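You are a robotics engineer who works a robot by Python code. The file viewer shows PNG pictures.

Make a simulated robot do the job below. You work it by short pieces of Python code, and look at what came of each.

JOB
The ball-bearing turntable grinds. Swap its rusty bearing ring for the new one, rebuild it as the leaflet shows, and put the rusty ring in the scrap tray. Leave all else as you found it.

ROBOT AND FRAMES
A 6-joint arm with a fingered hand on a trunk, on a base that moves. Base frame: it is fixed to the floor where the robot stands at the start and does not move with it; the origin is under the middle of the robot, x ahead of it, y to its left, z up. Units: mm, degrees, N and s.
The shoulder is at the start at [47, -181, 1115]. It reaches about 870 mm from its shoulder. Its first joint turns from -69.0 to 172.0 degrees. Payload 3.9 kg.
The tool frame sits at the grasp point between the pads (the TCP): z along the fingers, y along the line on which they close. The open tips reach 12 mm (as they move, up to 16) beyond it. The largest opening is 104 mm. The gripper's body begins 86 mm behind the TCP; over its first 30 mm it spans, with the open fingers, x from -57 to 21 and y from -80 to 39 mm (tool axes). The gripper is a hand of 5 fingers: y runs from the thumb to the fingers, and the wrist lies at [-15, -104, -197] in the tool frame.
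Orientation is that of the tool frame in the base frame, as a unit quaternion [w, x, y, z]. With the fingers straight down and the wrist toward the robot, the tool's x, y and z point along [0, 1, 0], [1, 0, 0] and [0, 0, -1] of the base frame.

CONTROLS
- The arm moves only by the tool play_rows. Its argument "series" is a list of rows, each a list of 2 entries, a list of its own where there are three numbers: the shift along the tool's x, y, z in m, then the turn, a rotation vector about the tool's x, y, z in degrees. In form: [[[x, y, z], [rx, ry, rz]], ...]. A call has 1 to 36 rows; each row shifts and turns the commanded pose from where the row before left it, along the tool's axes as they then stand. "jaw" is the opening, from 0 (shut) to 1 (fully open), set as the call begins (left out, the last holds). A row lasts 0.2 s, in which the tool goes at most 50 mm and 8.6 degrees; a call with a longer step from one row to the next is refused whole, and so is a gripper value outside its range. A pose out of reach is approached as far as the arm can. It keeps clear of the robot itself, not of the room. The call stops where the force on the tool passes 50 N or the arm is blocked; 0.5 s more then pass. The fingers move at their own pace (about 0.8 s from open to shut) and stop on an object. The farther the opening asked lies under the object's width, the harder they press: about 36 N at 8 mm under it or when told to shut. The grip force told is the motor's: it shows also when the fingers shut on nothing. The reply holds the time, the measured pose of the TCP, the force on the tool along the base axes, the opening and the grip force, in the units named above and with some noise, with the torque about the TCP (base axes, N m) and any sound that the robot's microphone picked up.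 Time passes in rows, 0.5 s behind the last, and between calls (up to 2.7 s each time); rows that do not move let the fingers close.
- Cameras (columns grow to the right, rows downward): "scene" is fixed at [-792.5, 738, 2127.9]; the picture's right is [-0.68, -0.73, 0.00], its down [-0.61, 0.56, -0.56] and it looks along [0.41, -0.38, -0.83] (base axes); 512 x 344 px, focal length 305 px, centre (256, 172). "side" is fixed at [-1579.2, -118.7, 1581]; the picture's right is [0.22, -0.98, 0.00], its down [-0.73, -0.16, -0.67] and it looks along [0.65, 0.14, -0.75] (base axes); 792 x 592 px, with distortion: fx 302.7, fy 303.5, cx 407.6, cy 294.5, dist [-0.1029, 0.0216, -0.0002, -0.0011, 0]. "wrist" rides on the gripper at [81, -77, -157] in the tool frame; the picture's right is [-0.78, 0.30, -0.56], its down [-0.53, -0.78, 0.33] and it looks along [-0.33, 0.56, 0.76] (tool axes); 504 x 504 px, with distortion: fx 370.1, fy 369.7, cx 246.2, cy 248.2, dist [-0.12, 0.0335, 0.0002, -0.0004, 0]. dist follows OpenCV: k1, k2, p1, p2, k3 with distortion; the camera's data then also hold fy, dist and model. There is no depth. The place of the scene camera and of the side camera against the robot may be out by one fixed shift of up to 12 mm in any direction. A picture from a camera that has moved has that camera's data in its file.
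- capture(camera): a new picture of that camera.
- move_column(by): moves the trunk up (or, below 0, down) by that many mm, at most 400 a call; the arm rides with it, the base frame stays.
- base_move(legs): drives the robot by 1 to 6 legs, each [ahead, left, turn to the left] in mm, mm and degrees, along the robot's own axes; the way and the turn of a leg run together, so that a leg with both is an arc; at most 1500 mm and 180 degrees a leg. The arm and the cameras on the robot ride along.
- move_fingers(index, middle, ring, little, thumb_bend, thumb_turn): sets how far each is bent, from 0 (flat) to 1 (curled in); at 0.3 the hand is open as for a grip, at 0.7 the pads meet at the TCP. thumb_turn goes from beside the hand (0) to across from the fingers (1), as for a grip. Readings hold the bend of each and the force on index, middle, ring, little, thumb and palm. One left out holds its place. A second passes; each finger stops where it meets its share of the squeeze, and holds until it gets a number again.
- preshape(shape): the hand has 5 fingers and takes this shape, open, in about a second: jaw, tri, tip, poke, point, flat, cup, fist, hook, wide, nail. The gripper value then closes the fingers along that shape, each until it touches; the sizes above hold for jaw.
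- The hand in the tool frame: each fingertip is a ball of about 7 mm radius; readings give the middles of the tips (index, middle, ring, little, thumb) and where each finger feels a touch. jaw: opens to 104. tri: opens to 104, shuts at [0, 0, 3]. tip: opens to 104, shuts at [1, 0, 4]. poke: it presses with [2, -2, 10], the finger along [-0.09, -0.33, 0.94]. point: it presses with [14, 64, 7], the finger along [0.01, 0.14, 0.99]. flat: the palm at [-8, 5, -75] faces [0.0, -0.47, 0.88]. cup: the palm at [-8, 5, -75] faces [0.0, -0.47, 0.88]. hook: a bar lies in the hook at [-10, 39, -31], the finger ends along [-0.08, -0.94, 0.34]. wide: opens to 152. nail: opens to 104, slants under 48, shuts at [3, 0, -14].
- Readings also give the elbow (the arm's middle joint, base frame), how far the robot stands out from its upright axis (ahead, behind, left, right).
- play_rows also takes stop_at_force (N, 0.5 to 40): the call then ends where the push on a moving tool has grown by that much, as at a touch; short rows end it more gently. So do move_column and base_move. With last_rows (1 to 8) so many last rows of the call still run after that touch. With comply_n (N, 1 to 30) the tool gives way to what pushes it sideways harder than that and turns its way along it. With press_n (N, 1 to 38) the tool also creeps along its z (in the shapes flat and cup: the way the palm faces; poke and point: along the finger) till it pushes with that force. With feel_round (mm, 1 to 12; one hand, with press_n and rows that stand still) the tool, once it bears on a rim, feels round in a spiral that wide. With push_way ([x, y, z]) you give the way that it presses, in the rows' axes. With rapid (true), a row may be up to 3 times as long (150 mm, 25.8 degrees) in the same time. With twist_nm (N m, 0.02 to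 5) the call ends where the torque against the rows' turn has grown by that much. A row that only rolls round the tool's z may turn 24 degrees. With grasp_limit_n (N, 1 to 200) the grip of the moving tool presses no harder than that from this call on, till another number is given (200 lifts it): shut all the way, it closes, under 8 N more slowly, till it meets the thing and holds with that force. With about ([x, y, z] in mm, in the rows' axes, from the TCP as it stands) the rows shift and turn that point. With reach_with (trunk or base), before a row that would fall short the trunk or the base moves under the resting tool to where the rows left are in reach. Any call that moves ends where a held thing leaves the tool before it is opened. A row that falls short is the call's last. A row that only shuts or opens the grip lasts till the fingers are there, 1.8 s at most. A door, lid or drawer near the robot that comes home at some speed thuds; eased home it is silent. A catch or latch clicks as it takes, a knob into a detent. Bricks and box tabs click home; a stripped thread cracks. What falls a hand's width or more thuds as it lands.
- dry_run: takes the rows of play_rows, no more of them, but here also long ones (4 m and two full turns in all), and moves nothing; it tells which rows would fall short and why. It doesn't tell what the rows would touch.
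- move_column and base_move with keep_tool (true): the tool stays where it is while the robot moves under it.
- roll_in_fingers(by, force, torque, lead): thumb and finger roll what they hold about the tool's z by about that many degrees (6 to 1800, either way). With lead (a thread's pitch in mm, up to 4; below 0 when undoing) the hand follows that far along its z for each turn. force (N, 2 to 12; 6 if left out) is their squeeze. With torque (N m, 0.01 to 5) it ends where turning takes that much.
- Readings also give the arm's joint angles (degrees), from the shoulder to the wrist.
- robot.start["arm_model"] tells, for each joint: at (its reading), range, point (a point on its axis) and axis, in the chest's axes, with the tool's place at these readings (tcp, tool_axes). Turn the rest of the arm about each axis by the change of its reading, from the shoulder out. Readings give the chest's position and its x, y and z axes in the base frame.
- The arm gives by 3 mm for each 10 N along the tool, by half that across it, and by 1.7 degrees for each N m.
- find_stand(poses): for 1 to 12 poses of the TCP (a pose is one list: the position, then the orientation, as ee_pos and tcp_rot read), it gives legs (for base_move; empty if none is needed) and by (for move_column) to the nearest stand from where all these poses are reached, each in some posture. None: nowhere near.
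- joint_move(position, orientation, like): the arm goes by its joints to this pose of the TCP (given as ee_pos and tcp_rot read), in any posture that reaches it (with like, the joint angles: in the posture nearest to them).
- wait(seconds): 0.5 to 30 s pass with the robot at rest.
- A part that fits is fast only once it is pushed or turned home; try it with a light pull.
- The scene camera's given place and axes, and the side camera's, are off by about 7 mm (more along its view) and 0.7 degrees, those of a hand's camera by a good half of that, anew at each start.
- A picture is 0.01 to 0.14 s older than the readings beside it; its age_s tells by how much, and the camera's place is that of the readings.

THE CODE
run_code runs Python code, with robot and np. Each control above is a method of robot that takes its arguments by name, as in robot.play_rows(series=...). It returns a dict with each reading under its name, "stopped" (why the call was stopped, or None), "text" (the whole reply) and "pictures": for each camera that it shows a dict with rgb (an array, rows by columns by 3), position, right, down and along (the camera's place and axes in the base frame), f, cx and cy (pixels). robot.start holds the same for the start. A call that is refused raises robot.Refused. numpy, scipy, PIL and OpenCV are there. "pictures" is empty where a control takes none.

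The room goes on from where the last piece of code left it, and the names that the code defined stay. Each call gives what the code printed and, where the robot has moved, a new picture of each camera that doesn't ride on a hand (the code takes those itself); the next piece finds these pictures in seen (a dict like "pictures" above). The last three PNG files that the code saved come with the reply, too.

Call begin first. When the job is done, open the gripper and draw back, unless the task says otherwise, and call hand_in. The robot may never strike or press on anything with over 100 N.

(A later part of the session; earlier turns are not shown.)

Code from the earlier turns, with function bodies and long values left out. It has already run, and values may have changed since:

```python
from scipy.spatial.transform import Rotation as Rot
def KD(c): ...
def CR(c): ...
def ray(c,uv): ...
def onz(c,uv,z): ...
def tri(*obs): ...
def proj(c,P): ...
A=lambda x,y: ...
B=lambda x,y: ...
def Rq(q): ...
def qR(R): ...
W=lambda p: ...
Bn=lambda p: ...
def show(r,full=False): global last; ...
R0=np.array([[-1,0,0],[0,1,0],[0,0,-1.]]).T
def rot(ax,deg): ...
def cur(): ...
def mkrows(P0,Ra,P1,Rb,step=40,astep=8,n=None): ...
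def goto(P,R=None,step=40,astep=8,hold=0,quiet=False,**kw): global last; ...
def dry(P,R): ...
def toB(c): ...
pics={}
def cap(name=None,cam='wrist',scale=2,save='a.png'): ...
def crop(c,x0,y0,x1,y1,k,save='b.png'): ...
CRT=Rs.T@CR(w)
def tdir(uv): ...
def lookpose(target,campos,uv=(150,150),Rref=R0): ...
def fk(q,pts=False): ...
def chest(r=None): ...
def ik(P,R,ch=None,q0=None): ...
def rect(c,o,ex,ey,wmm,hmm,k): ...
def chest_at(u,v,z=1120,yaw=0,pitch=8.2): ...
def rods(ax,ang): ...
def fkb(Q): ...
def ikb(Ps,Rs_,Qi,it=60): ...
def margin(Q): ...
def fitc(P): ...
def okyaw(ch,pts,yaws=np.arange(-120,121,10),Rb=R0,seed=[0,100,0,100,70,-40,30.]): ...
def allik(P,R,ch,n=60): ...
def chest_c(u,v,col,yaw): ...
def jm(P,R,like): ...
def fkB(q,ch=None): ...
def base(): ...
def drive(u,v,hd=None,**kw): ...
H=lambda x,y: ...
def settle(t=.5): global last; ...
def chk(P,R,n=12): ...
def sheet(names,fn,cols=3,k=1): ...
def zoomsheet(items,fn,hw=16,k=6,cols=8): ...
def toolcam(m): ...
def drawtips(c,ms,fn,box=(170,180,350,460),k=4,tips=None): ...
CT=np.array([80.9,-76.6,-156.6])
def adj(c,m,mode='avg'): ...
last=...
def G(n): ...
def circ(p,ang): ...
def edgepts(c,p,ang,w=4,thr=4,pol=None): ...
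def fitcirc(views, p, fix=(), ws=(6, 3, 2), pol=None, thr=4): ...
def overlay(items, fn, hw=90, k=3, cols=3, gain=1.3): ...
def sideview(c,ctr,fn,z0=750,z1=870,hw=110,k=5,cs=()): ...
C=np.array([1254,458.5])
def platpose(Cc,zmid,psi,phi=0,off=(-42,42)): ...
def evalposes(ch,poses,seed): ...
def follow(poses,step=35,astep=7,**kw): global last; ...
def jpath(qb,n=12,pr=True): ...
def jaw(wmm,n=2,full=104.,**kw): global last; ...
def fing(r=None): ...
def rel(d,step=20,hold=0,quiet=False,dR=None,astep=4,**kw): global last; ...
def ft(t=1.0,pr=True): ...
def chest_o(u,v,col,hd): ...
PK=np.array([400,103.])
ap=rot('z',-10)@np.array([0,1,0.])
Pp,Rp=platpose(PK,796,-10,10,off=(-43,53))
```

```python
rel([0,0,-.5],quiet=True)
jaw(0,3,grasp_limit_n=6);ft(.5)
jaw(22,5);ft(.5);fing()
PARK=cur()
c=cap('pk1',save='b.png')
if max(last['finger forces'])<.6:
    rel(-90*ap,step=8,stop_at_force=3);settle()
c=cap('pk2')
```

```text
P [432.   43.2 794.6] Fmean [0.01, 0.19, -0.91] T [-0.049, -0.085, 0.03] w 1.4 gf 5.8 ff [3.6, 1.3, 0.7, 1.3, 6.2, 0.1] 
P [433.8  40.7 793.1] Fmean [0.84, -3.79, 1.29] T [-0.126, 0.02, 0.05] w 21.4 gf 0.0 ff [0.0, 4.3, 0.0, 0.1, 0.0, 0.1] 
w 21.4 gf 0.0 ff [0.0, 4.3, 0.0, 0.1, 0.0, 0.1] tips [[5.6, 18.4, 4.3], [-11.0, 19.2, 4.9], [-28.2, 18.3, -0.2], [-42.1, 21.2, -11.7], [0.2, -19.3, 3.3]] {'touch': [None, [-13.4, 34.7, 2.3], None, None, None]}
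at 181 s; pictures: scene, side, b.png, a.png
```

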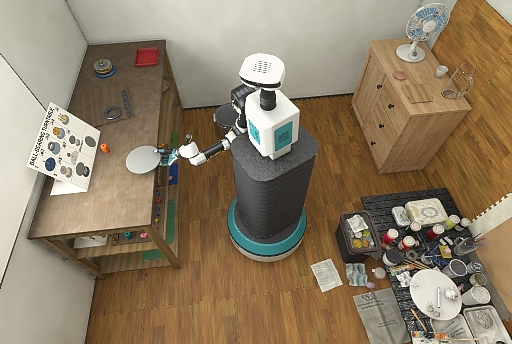

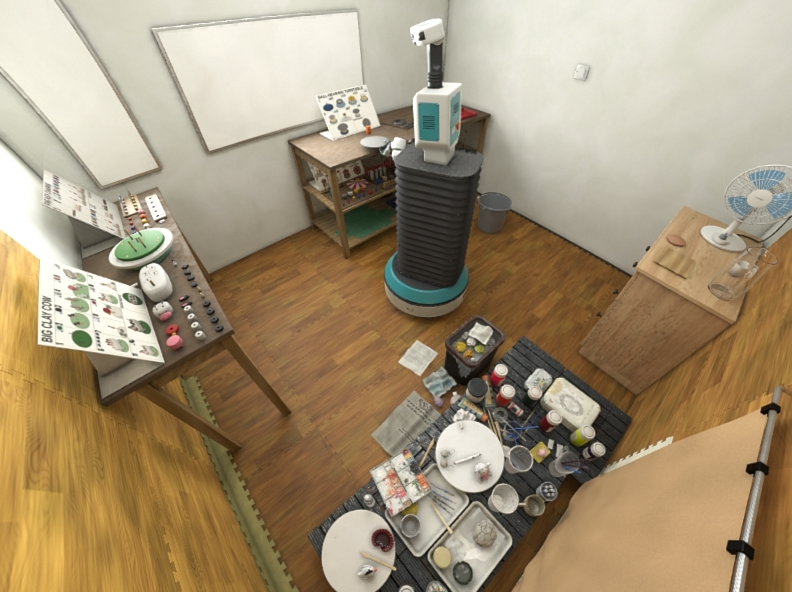

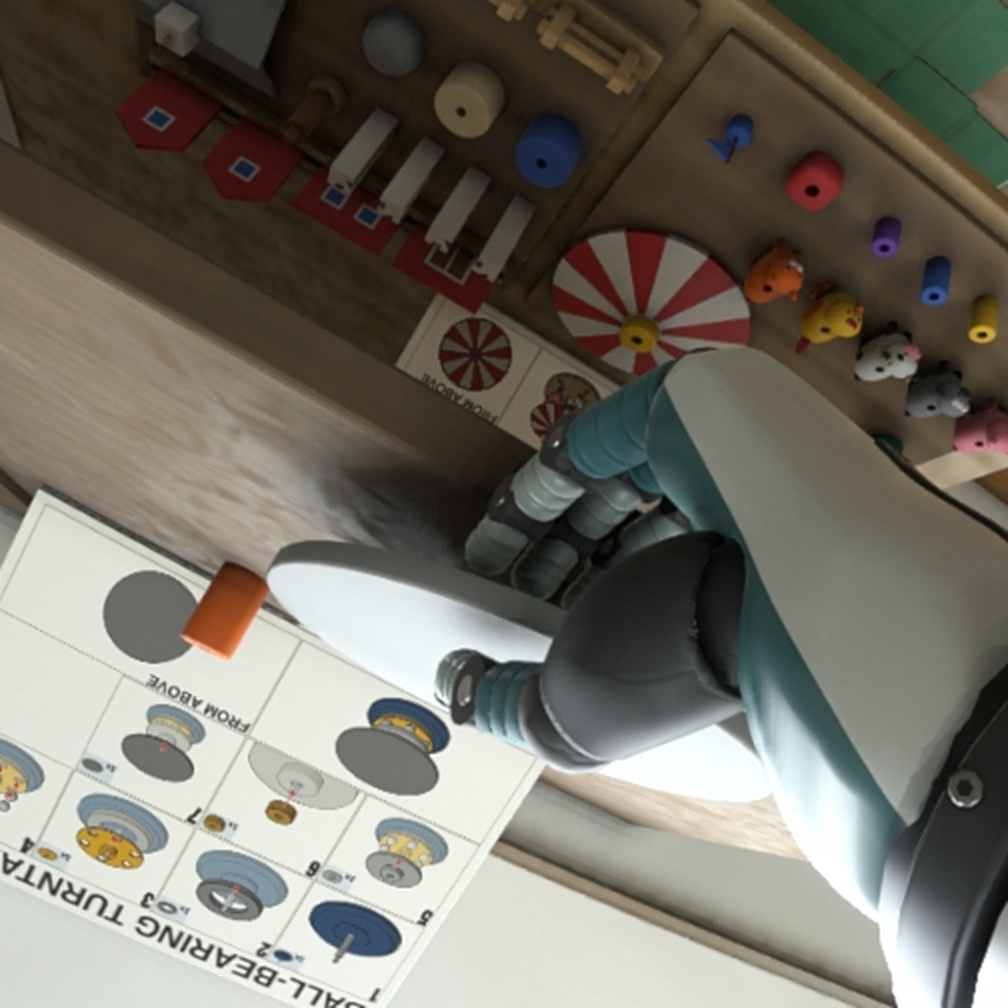

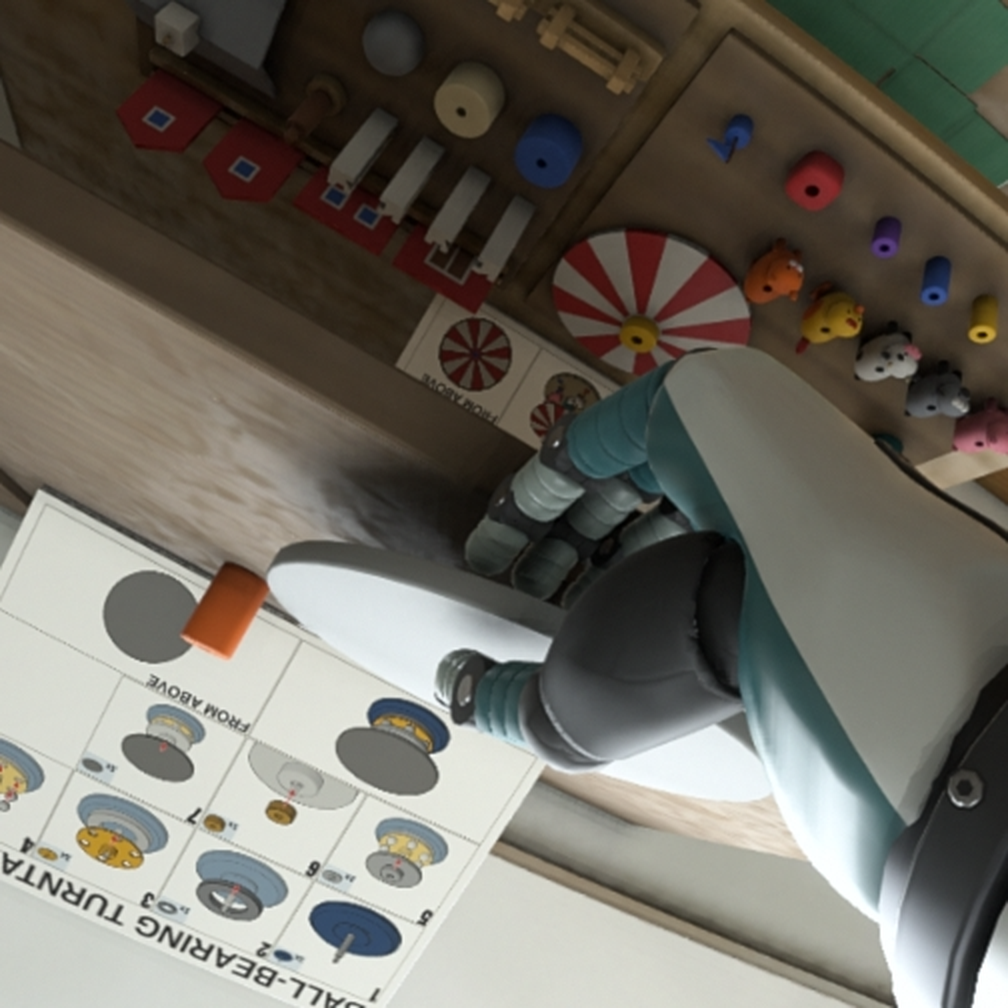

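```python
rel(-8*ap,step=4);ft(.5)
rel(-85*ap,step=8,stop_at_force=3);settle()
c=cap('pk2')
rel([0,0,130],step=20);settle();c=cap('pk3',save='b.png')
```

```text
t 181.6 P [429.6  36.4 792.4] z [0.172, 0.97, 0.172] y [0.028, 0.17, -0.985] F [-0.4 -0.6 -0.7] w 21.3 gf 0.0 stop None
P [429.6  36.3 792.3] Fmean [0.4, -0.23, 0.38] T [0.012, -0.016, 0.01] w 21.0 gf 0.1 ff [0.1, 0.1, 0.0, 0.0, 0.0, 0.0] 
t 186.6 P [416.9 -48.1 792.1] z [0.173, 0.97, 0.173] y [0.027, 0.171, -0.985] F [ 0.4  0.5 -0.1] w 21.0 gf 0.1 stop None
t 188.9 P [412.9 -46.4 916.2] z [0.171, 0.97, 0.172] y [0.029, 0.17, -0.985] F [-0.2  0.4  0.7] w 21.0 gf 0.1 stop None
at 189 s; pictures: scene, side, a.png, b.png
```

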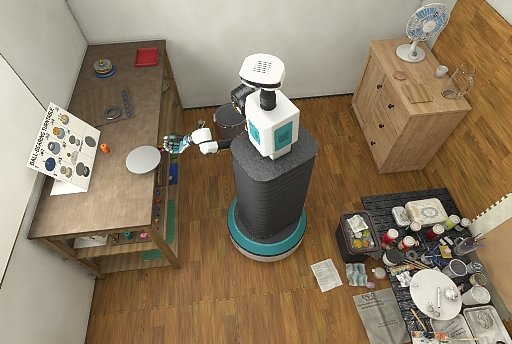

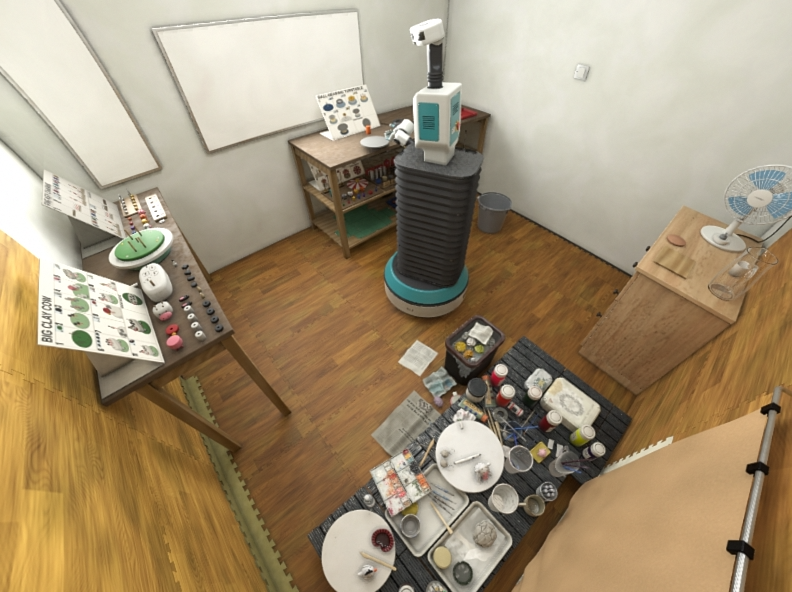

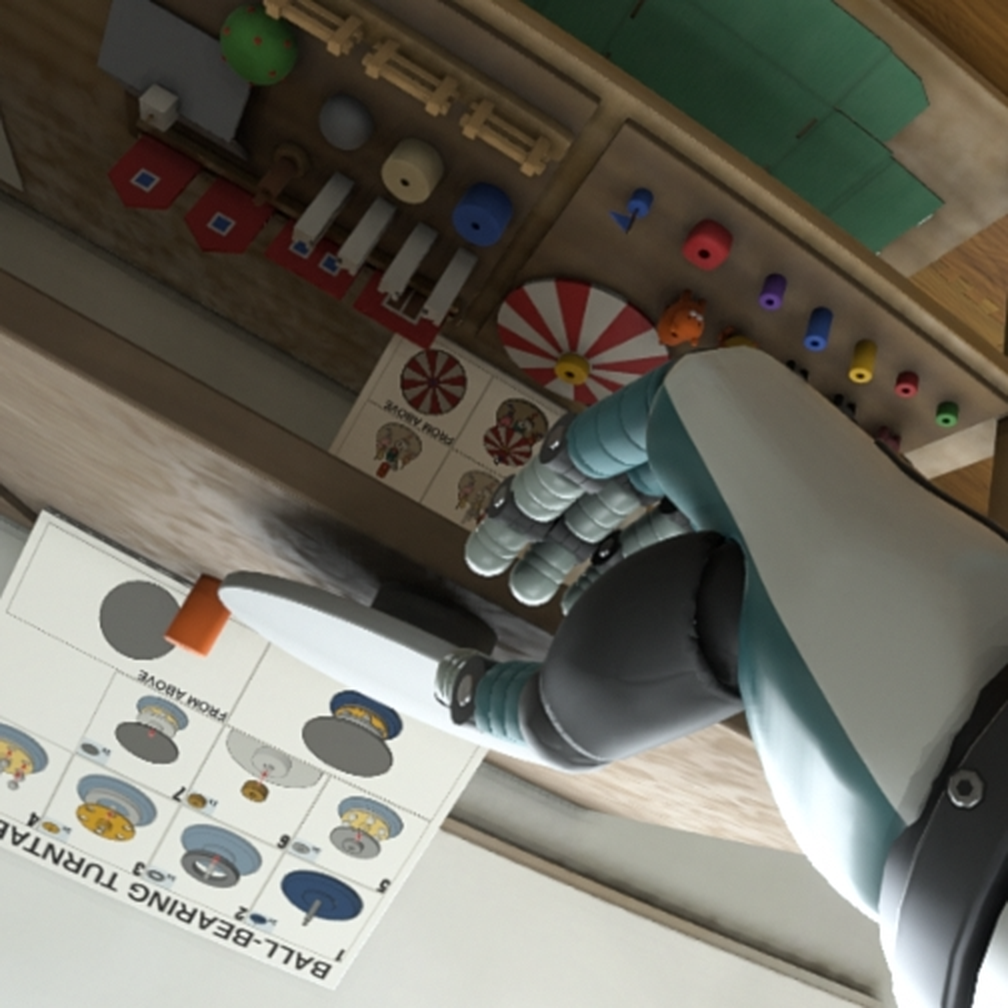

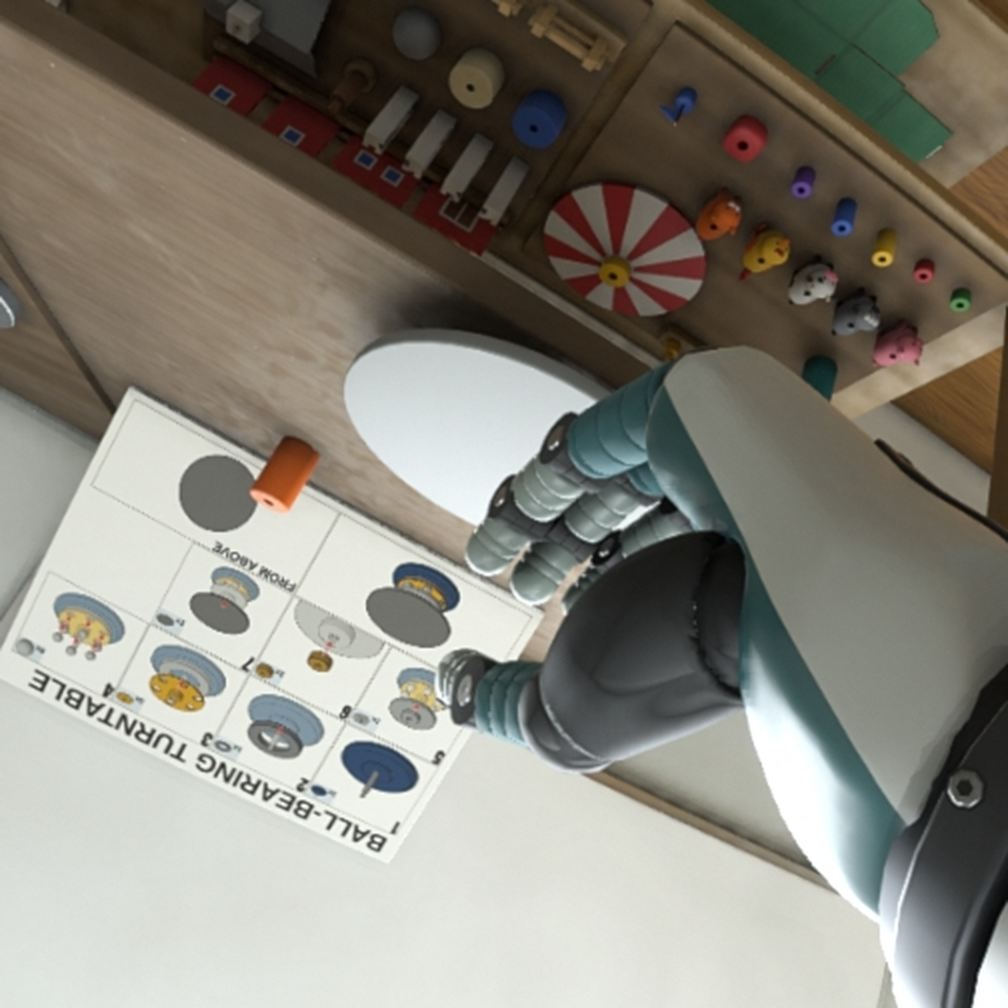

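```python
rel([20,60,70],step=30)
drive(620,-420,5)
print(last['joint angles'])
path=jpath([45,20,0,92,3,-95,20.],n=10)
```

```text
t 190.6 P [435.1  11.8 988.1] z [0.175, 0.969, 0.173] y [0.028, 0.171, -0.985] F [0.3 0.7 0.9] w 21.0 gf 0.1 stop None
t 194.7 P [1000.1   71.4  988.3] z [0.498, 0.85, 0.173] y [0.086, 0.151, -0.985] F [-0.5 -1.1  0.2] w 21.0 gf 0.1 stop None
base [ 627.9 -420.     5.1]
[2.5, 17.2, 0.0, 131.1, -22.1, -79.2, -141.7]
[   6.8   17.5    0.   127.2  -19.6  -80.8 -125.5] [1006.9   82.9  980.9] cam 1015.0 elb 866.0 sv [67.]
[  11.    17.8    0.   123.3  -17.1  -82.4 -109.4] [1014.5   95.9  970.6] cam 997.0 elb 871.0 sv [71.]
[ 15.3  18.    0.  119.4 -14.6 -83.9 -93.2] [1018.7  108.5  960.8] cam 985.0 elb 877.0 sv [75.]
[ 19.5  18.3   0.  115.5 -12.1 -85.5 -77. ] [1019.2  120.9  952.3] cam 981.0 elb 885.0 sv [78.]
[ 23.8  18.6   0.  111.5  -9.6 -87.1 -60.8] [1016.1  133.7  946.2] cam 987.0 elb 895.0 sv [80.]
[ 28.   18.9   0.  107.6  -7.  -88.7 -44.7] [1009.8  147.3  943.1] cam 1001.0 elb 906.0 sv [83.]
[ 32.2  19.2   0.  103.7  -4.5 -90.3 -28.5] [1001.1  161.9  944. ] cam 1024.0 elb 918.0 sv [85.]
[ 36.5  19.4   0.   99.8  -2.  -91.8 -12.3] [990.9 177.5 949. ] cam 1053.0 elb 932.0 sv [88.]
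[ 40.8  19.7   0.   95.9   0.5 -93.4   3.8] [980.2 194.1 958.6] cam 1087.0 elb 948.0 sv [90.]
[ 45.  20.   0.  92.   3. -95.  20.] [970.3 211.4 972.3] cam 1124.0 elb 964.0 sv [92.]
at 195 s; pictures: scene, side
```

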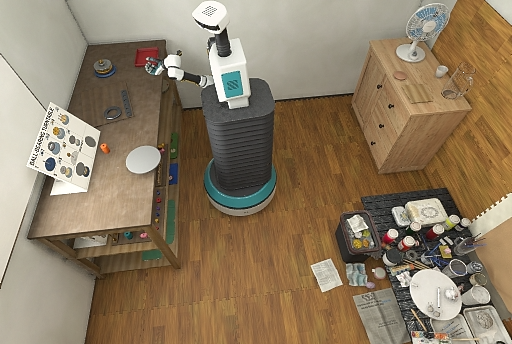

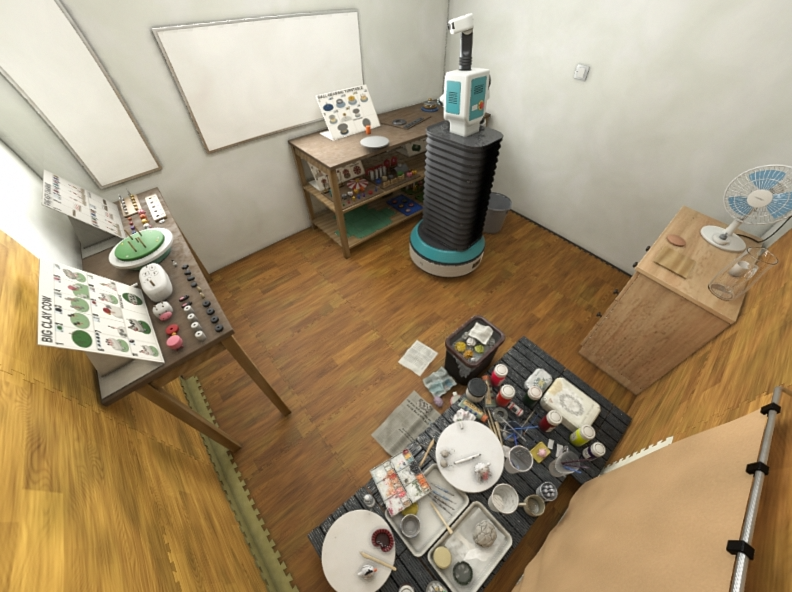

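```python
follow(path)
show(robot.preshape(shape='tip'))
drive(760,-280,5)
drive(782,-228,stop_at_force=10)
RD=rot('z',-25)@R0
for nm,P,R in [('c1',[1240,390,880],rot('z',-25)@R0),('c2',[1250,400,870],rot('z',-55)@R0),('c3',[1280,420,880],rot('z',5)@R0),('c4',[1230,390,850],rot('z',-35)@rot('x',35)@R0)]:
    q,w_,el=chk(P,R);print(nm,q,w_)
    if w_[0]<1:
        goto(P,R,step=30,astep=6);settle(.8);cap(nm,save=None)
sheet([n for n in('c1','c2','c3','c4') if n in pics],'a.png',cols=2,k=1.3)
```

```text
t 201.9 P [968.4 211.  971.5] z [0.019, 0.055, -0.998] y [0.363, 0.93, 0.058] F [-0.4  0.4 -0.3] w 21.0 gf 0.0 stop None
t 202.8 P [968.6 211.1 971.8] z [0.019, 0.055, -0.998] y [0.364, 0.93, 0.058] F [-0.5  0.  -0.2] w 92.1 gf 0.0 stop None
t 205.1 P [1100.2  350.8  970.8] z [0.023, 0.057, -0.998] y [0.366, 0.929, 0.062] F [-0.2  0.7  0.7] w 91.3 gf 0.1 stop None
base [ 760.9 -274.1    5.2]
t 206.9 P [1120.7  397.   972.6] z [0.023, 0.057, -0.998] y [0.366, 0.929, 0.062] F [ 0.5 -0.1 -0.7] w 91.3 gf 0.1 stop None
base [ 780.  -229.1    5.2]
c1 [ 37.7  33.9   0.   78.   16.7 -78.7  21.4] [ 0.  20.4 82.9]
t 209.0 P [1242.2  390.6  880.2] z [-0.004, -0.0, -1.0] y [0.421, 0.907, -0.002] F [ 0.3  0.5 -0.8] w 91.3 gf 0.0 stop None
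c2 [ 45.1  25.3   0.   65.4  -7.5 -82.7  46.7] [ 0.  32.3 82.7]
t 212.0 P [1248.6  402.5  869. ] z [-0.002, -0.002, -1.0] y [0.821, 0.57, -0.003] F [-0.9 -0.3 -0.3] w 91.3 gf 0.1 stop None
c3 [ 54.   38.    0.   51.4  39.2 -71.9 -23.7] [ 0.  34.4 47.3]
t 216.0 P [1280.3  420.2  880.1] z [0.002, 0.007, -1.0] y [-0.094, 0.996, 0.007] F [0.3 0.3 0.5] w 91.3 gf 0.0 stop None
c4 [ 15.9  25.9   0.   83.8 -30.8 -44.   60.4] [ 0.  46.2 60.3]
t 220.5 P [1228.5  389.6  850.2] z [0.333, 0.464, -0.821] y [0.47, 0.673, 0.571] F [ 0.4  0.  -0.4] w 91.3 gf 0.1 stop None
at 221 s; pictures: scene, side, a.png
```

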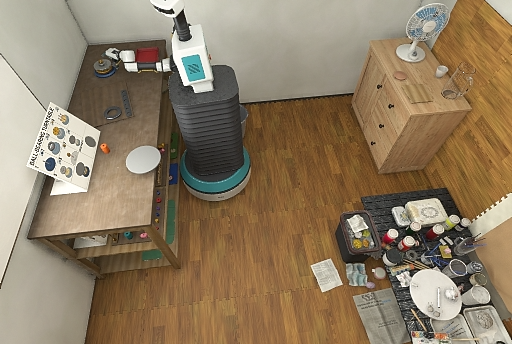

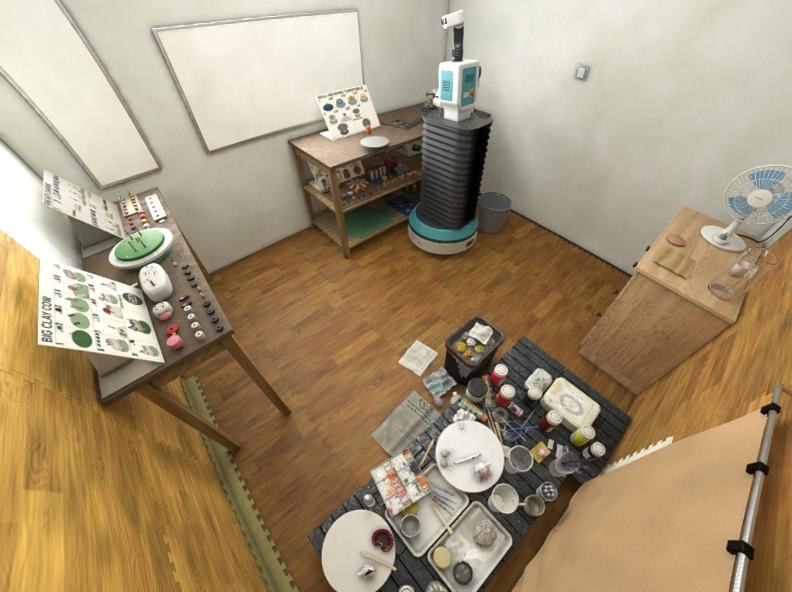

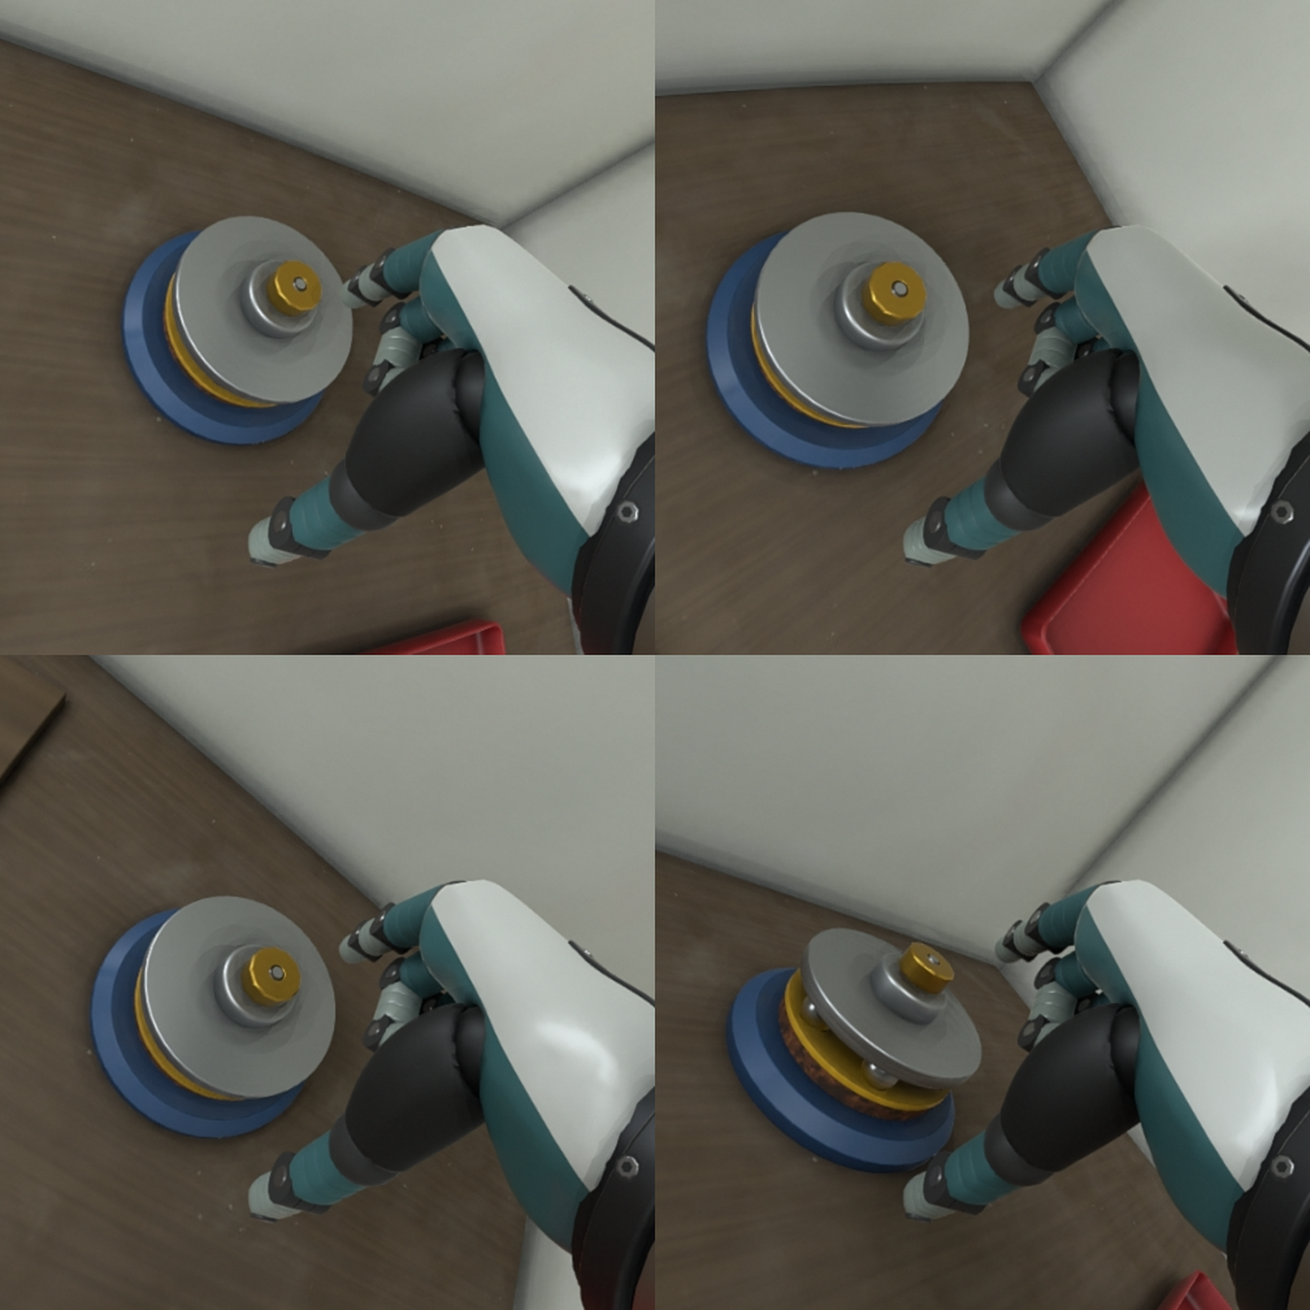

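```python
tipuv={'c1':(300.5/1.3,284.5/1.3),'c2':((899.5-655)/1.3,289/1.3),'c3':(277/1.3,(972.5-655)/1.3),'c4':((935-655)/1.3,(960-655)/1.3)}
zoomsheet([(pics[n],(uv[0]-.4,uv[1]-.4),n) for n,uv in tipuv.items()],'a.png',hw=40,k=8,cols=2)
print(tri(*[(G(n),(uv[0]-.4,uv[1]-.4)) for n,uv in tipuv.items()]))
sideview(G('c4'),C,'b.png',z0=770,z1=870,hw=70,k=8)
```

```text
(array([1255.7,  460.2,  846.8]), [0.7, 0.5, 0.7, 0.4])
at 221 s; pictures: a.png, b.png
```

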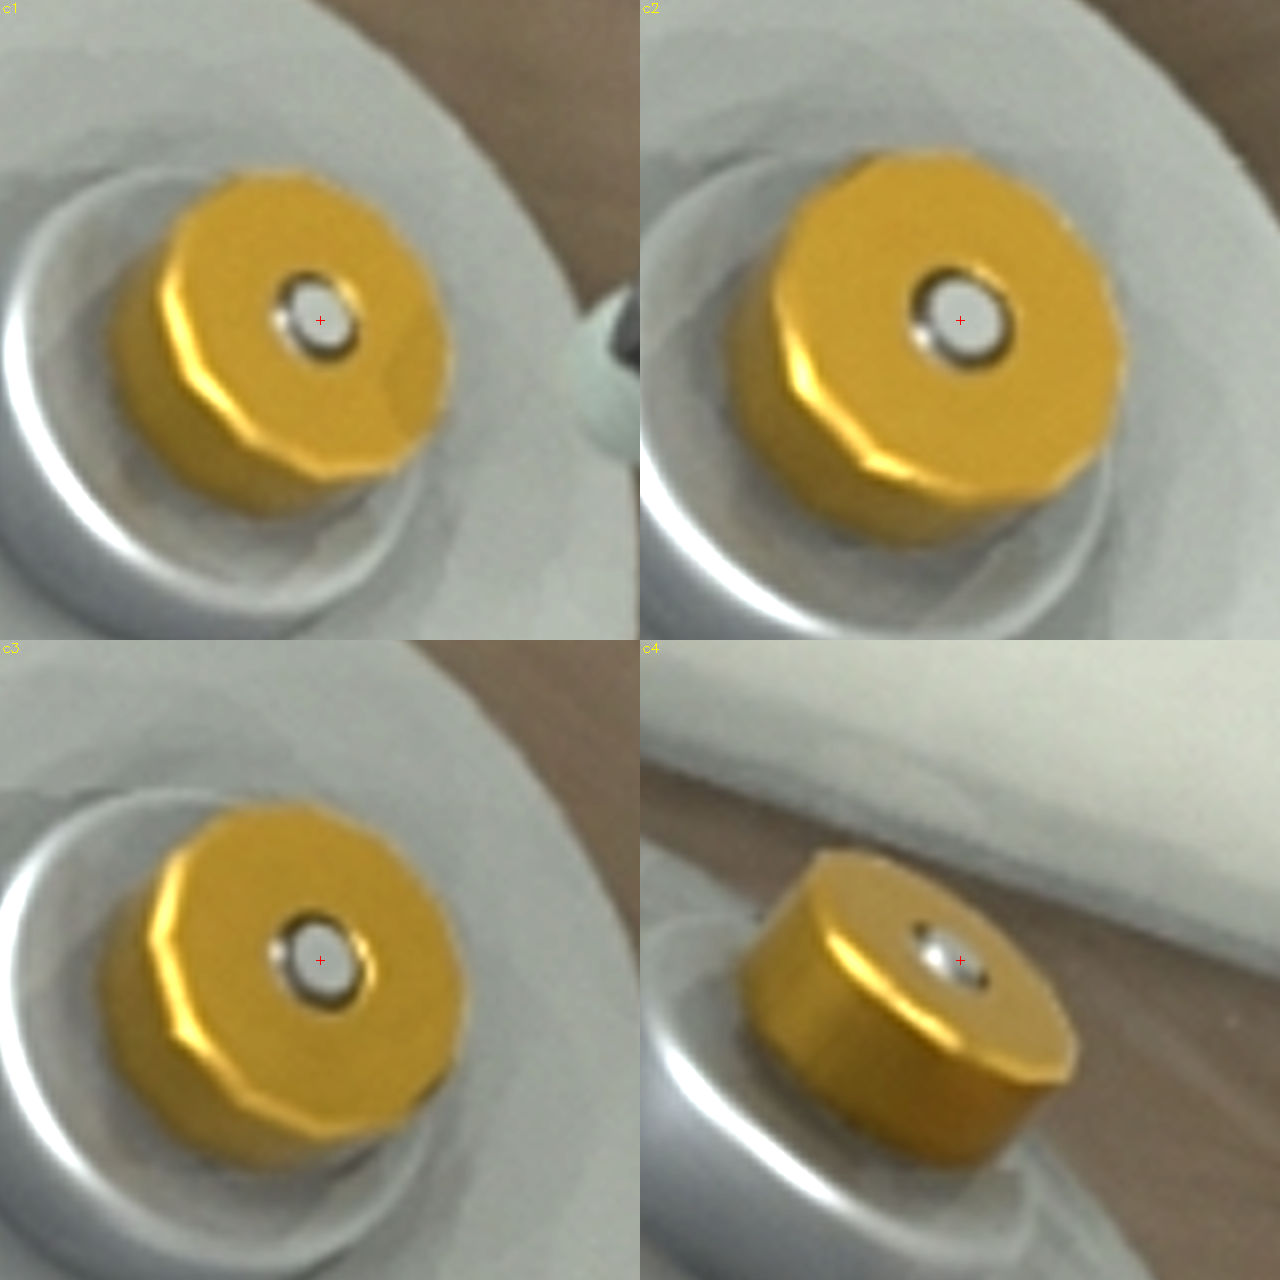

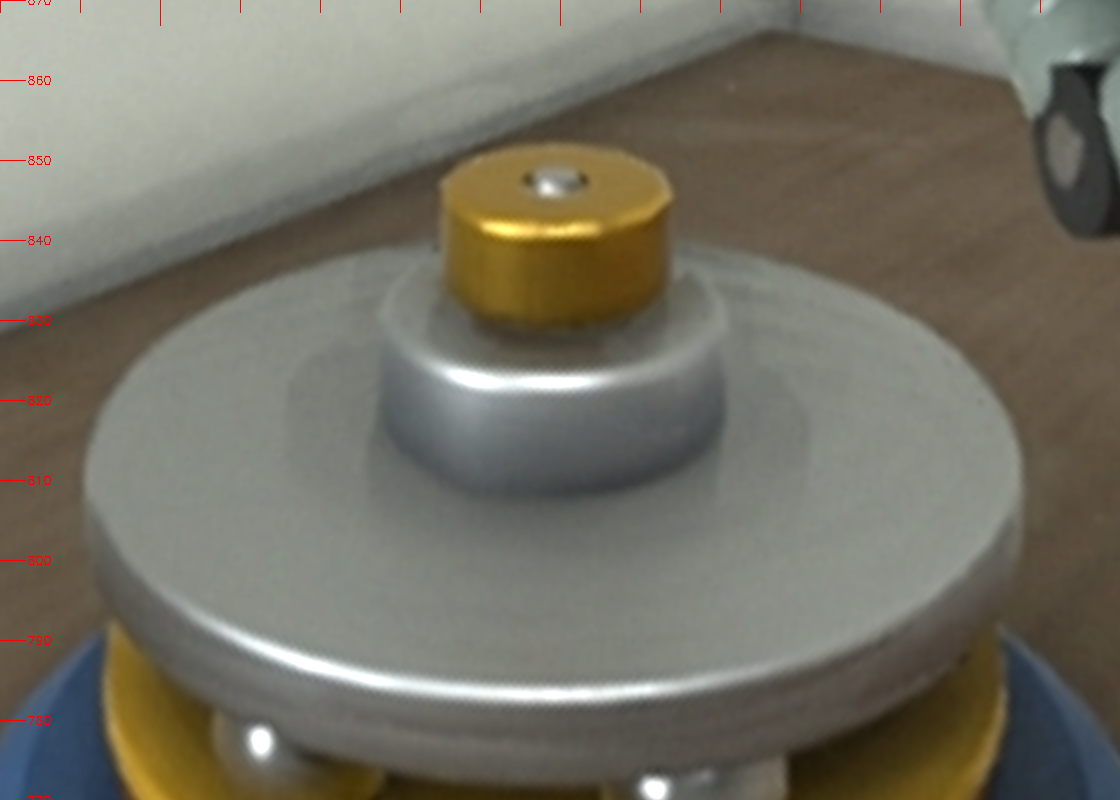

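```python
rc,e,n=fitcirc([(G(k),np.arange(-60,150,3.)) for k in('c1','c2','c3','c4')],[1255,460,817,57],ws=(5,3,2));print('race far edge',rc,e,n)
for k in('c1','c2','c3','c4'): print(k,fitcirc([(G(k),np.arange(-60,150,3.))],rc,fix=(2,3)),onz(G(k),np.array(tipuv[k])-.4,846.8))
goto([1230,400,900],RD,step=25,astep=6)
for shp in('tri','tip','nail'):
    last=robot.preshape(shape=shp)
    for w_ in (44,28,20): jaw(w_,4,grasp_limit_n=200);print(shp,end=' ');fing()
    if shp=='tri': cap('tri',save='a.png')
```

```text
race far edge [1254.7  460.1  817.5   57.1] 0.3 269
c1 (array([1254.7,  459.3,  817.5,   57.1]), 0.06, 65) [1255.7  459.5  846.8]
c2 (array([1254.5,  460. ,  817.5,   57.1]), 0.09, 70) [1255.3  460.5  846.8]
c3 (array([1255.1,  460.4,  817.5,   57.1]), 0.06, 70) [1255.8  461.1  846.8]
c4 (array([1254.9,  460.6,  817.5,   57.1]), 0.21, 65) [1256.1  460.   846.8]
t 225.3 P [1232.1  401.3  900.8] z [0.001, -0.006, -1.0] y [0.421, 0.907, -0.005] F [ 0.4 -0.6 -0.1] w 91.3 gf 0.1 stop None
tri w 42.5 gf 0.0 ff [0.0, 0.1, 0.0, 0.0, 0.0, 0.0] tips [[7.4, 29.4, 3.6], [-7.9, 29.2, 4.0], [-24.7, -8.0, -55.8], [-36.9, -8.0, -61.9], [0.6, -29.8, 3.0]] {}
tri w 28.2 gf 0.1 ff [0.1, 0.1, 0.1, 0.0, 0.1, 0.0] tips [[7.4, 20.8, 4.3], [-8.9, 20.5, 4.1], [-25.1, -6.3, -54.9], [-35.5, -8.0, -61.9], [-0.1, -21.8, 3.7]] {}
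tri w 19.3 gf 0.0 ff [0.0, 0.0, 0.0, 0.1, 0.0, 0.1] tips [[8.4, 17.1, 4.1], [-9.2, 16.0, 4.3], [-25.4, -7.3, -56.4], [-36.5, -8.4, -62.1], [0.6, -17.0, 2.8]] {}
tip w 45.2 gf 0.1 ff [0.0, 0.0, 0.0, 0.1, 0.0, 0.1] tips [[0.2, 28.8, 4.2], [-9.1, -1.9, -47.2], [-25.0, -7.3, -55.6], [-36.3, -7.4, -62.3], [-0.7, -29.0, 3.3]] {}
tip w 25.0 gf 0.1 ff [0.0, 0.0, 0.0, 0.0, 0.0, 0.0] tips [[-0.9, 20.6, 4.6], [-9.1, -1.9, -47.2], [-25.0, -7.3, -55.6], [-36.3, -7.3, -61.0], [0.3, -21.9, 3.1]] {}
tip w 17.7 gf 0.0 ff [0.1, 0.1, 0.1, 0.0, 0.0, 0.0] tips [[0.6, 17.2, 3.9], [-9.1, -1.9, -47.2], [-25.0, -7.3, -55.6], [-36.0, -7.9, -62.4], [0.3, -17.4, 2.8]] {}
nail w 42.7 gf 0.1 ff [0.0, 0.0, 0.0, 0.0, 0.1, 0.0] tips [[2.1, 29.0, -13.0], [-8.8, -3.8, -46.9], [-25.1, -7.1, -55.1], [-36.7, -7.1, -61.3], [1.0, -29.6, -15.2]] {}
nail w 27.5 gf 0.1 ff [0.1, 0.0, 0.1, 0.1, 0.0, 0.0] tips [[1.6, 21.5, -13.1], [-8.8, -3.8, -46.9], [-24.9, -6.7, -55.0], [-35.8, -8.4, -62.0], [1.5, -21.7, -14.8]] {}
nail w 19.1 gf 0.0 ff [0.0, 0.1, 0.1, 0.0, 0.0, 0.0] tips [[2.0, 17.0, -14.0], [-8.8, -3.8, -46.9], [-24.9, -6.7, -55.0], [-35.8, -8.4, -62.0], [2.8, -18.0, -15.7]] {}
at 243 s; pictures: scene, side, a.png
```

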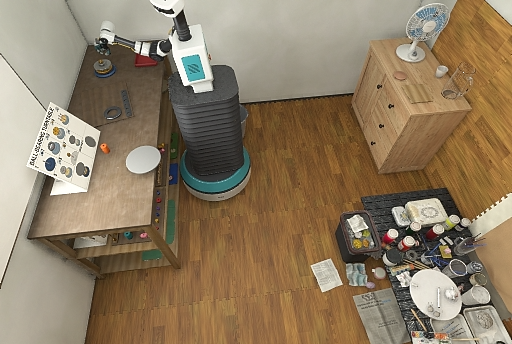

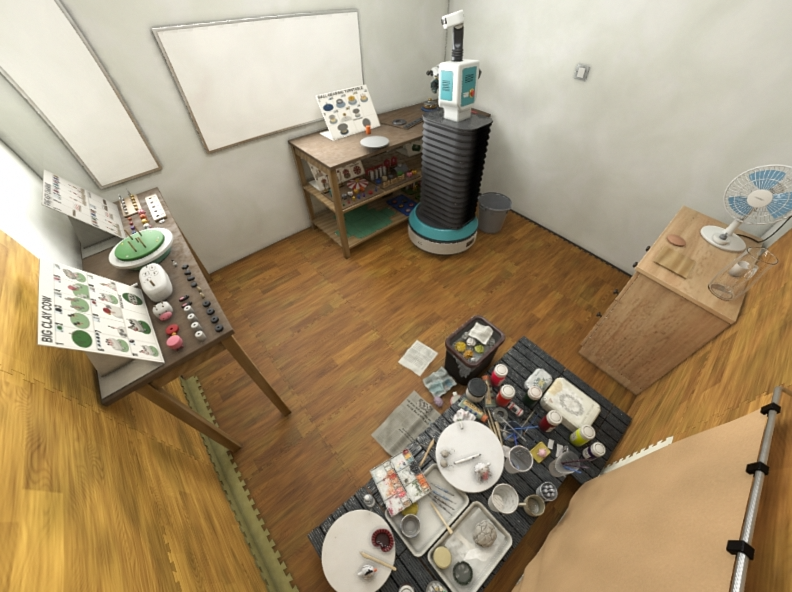

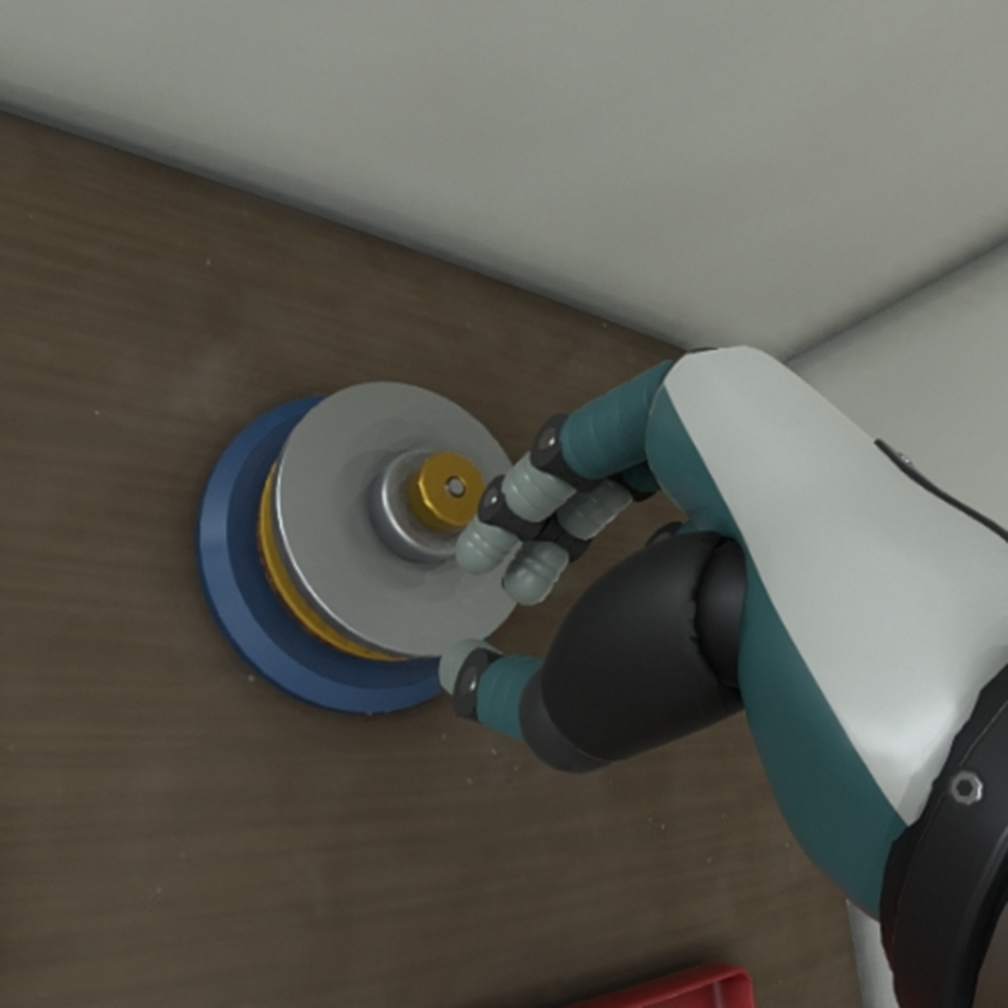

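```python
C=np.array([1255.3,460.2])
def est(name=None,save=None):
    c=cap(name,save=save);P,R=c['tool'];Rt=CR(c)@CRT.T
    Rm=Rt@Rot.from_rotvec(.5*Rot.from_matrix(Rt.T@R).as_rotvec()).as_matrix()
    return .5*(P+c['position']-Rt@CT),Rm,c
def fine(P,R,tol=.7,n=2,step=15,**kw):
    P=np.array(P,float);goto(P,R,step=step,astep=5,quiet=True,**kw)
    if last['stopped']: return False
    for i in range(n):
        settle();p,Rm,c=est();e=P-p;ea=np.degrees(Rot.from_matrix(R@Rm.T).as_rotvec())
        if np.linalg.norm(e)<tol and np.linalg.norm(ea)<.4: break
        rel(e*.8,dR=Rot.from_rotvec(np.radians(ea*.8)).as_matrix(),quiet=True,**kw)
        if last['stopped']: return False
    settle();p,Rm,c=est();print('fine: err',p-P,np.degrees(Rot.from_matrix(Rm@R.T).as_rotvec()));return True
last=robot.preshape(shape='tri');jaw(46,4)
fine([*C,870],RD)
fine([*C,845],RD,step=6,stop_at_force=3)
ft();fing();c=cap('g1')
```

```text
fine: err [ 0.5 -0.3 -0.5] [0.1 0.1 0. ]
fine: err [ 0.4  0.1 -0.7] [-0.1 -0.3  0. ]
P [1255.6  460.5  844.7] Fmean [-0.1, 0.15, 0.05] T [-0.014, 0.002, 0.0] w 43.9 gf 0.0 ff [0.0, 0.1, 0.1, 0.0, 0.1, 0.1] 
w 43.9 gf 0.0 ff [0.0, 0.1, 0.1, 0.0, 0.1, 0.1] tips [[8.5, 30.0, 3.9], [-8.8, 30.0, 4.3], [-24.9, -6.7, -55.0], [-37.7, -7.5, -61.6], [-0.2, -30.7, 2.9]] {}
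at 255 s; pictures: scene, side, a.png
```

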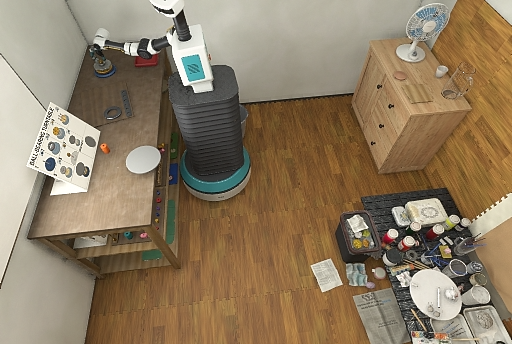

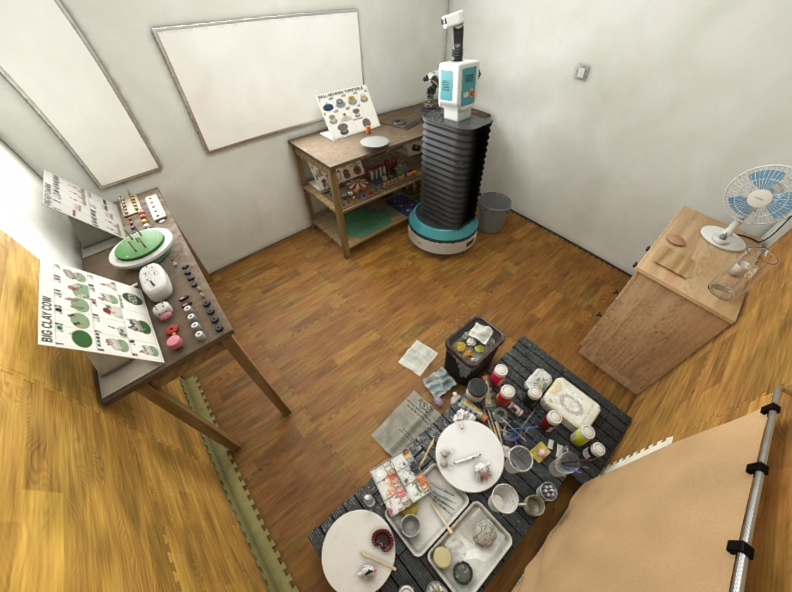

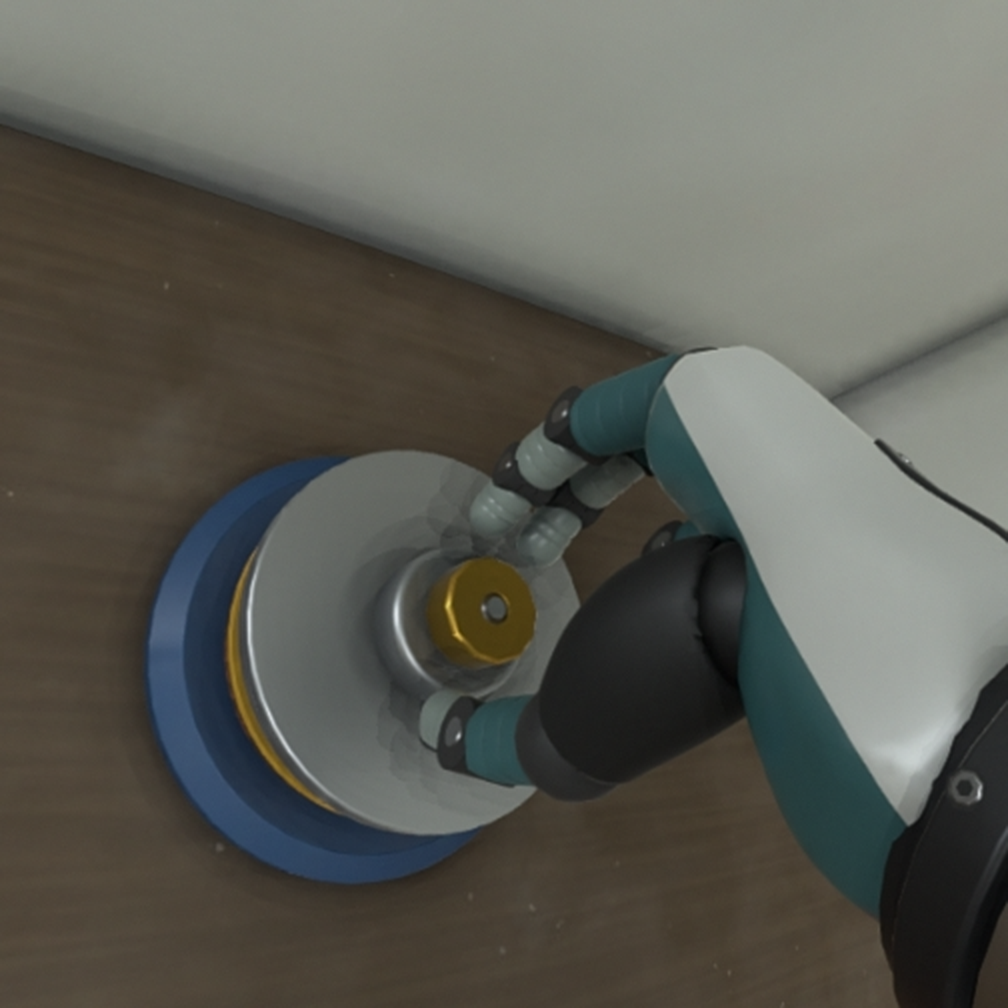

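```python
jaw(0,6,grasp_limit_n=10);ft();fing();c=cap('g2',save='b.png')
for i in range(4):
    rel([0,0,1],quiet=True);F=ft(.5)
    if F[2]<-3.5: break
fing();c=cap('g3')
```

```text
P [1255.8  460.7  844.6] Fmean [0.92, 0.88, -0.05] T [0.035, -0.049, 0.02] w 21.7 gf 9.3 ff [6.2, 4.9, 0.1, 0.1, 9.3, 0.1] 
w 21.7 gf 9.3 ff [6.2, 4.9, 0.1, 0.1, 9.3, 0.1] tips [[9.1, 17.8, 4.5], [-8.5, 17.3, 2.7], [-25.5, -4.9, -66.9], [-36.5, -6.2, -70.3], [0.9, -19.8, 3.2]] {'touch': [[6.9, 14.0, 4.4], [-7.1, 12.1, 3.9], None, None, [1.1, -14.2, 3.1]]}
P [1255.8  460.7  844.9] Fmean [1.18, 1.17, -2.75] T [-0.008, -0.006, 0.01] w 21.7 gf 10.2 ff [5.9, 4.6, 0.0, 0.0, 9.1, 0.0] 
P [1255.   461.2  846.4] Fmean [1.61, -1.25, -4.88] T [-0.022, -0.004, 0.03] w 21.2 gf 9.4 ff [4.7, 4.3, 0.0, 0.0, 9.8, 0.0] 
w 21.2 gf 9.4 ff [4.7, 4.3, 0.0, 0.0, 9.8, 0.0] tips [[9.1, 17.8, 4.5], [-9.1, 18.5, 3.8], [-25.5, -4.9, -66.9], [-36.5, -6.2, -70.3], [0.9, -19.8, 3.2]] {'touch': [[7.8, 14.3, 3.5], [-8.8, 13.0, 4.2], None, None, [1.7, -15.4, 3.1]]}
at 260 s; pictures: scene, side, b.png, a.png
```

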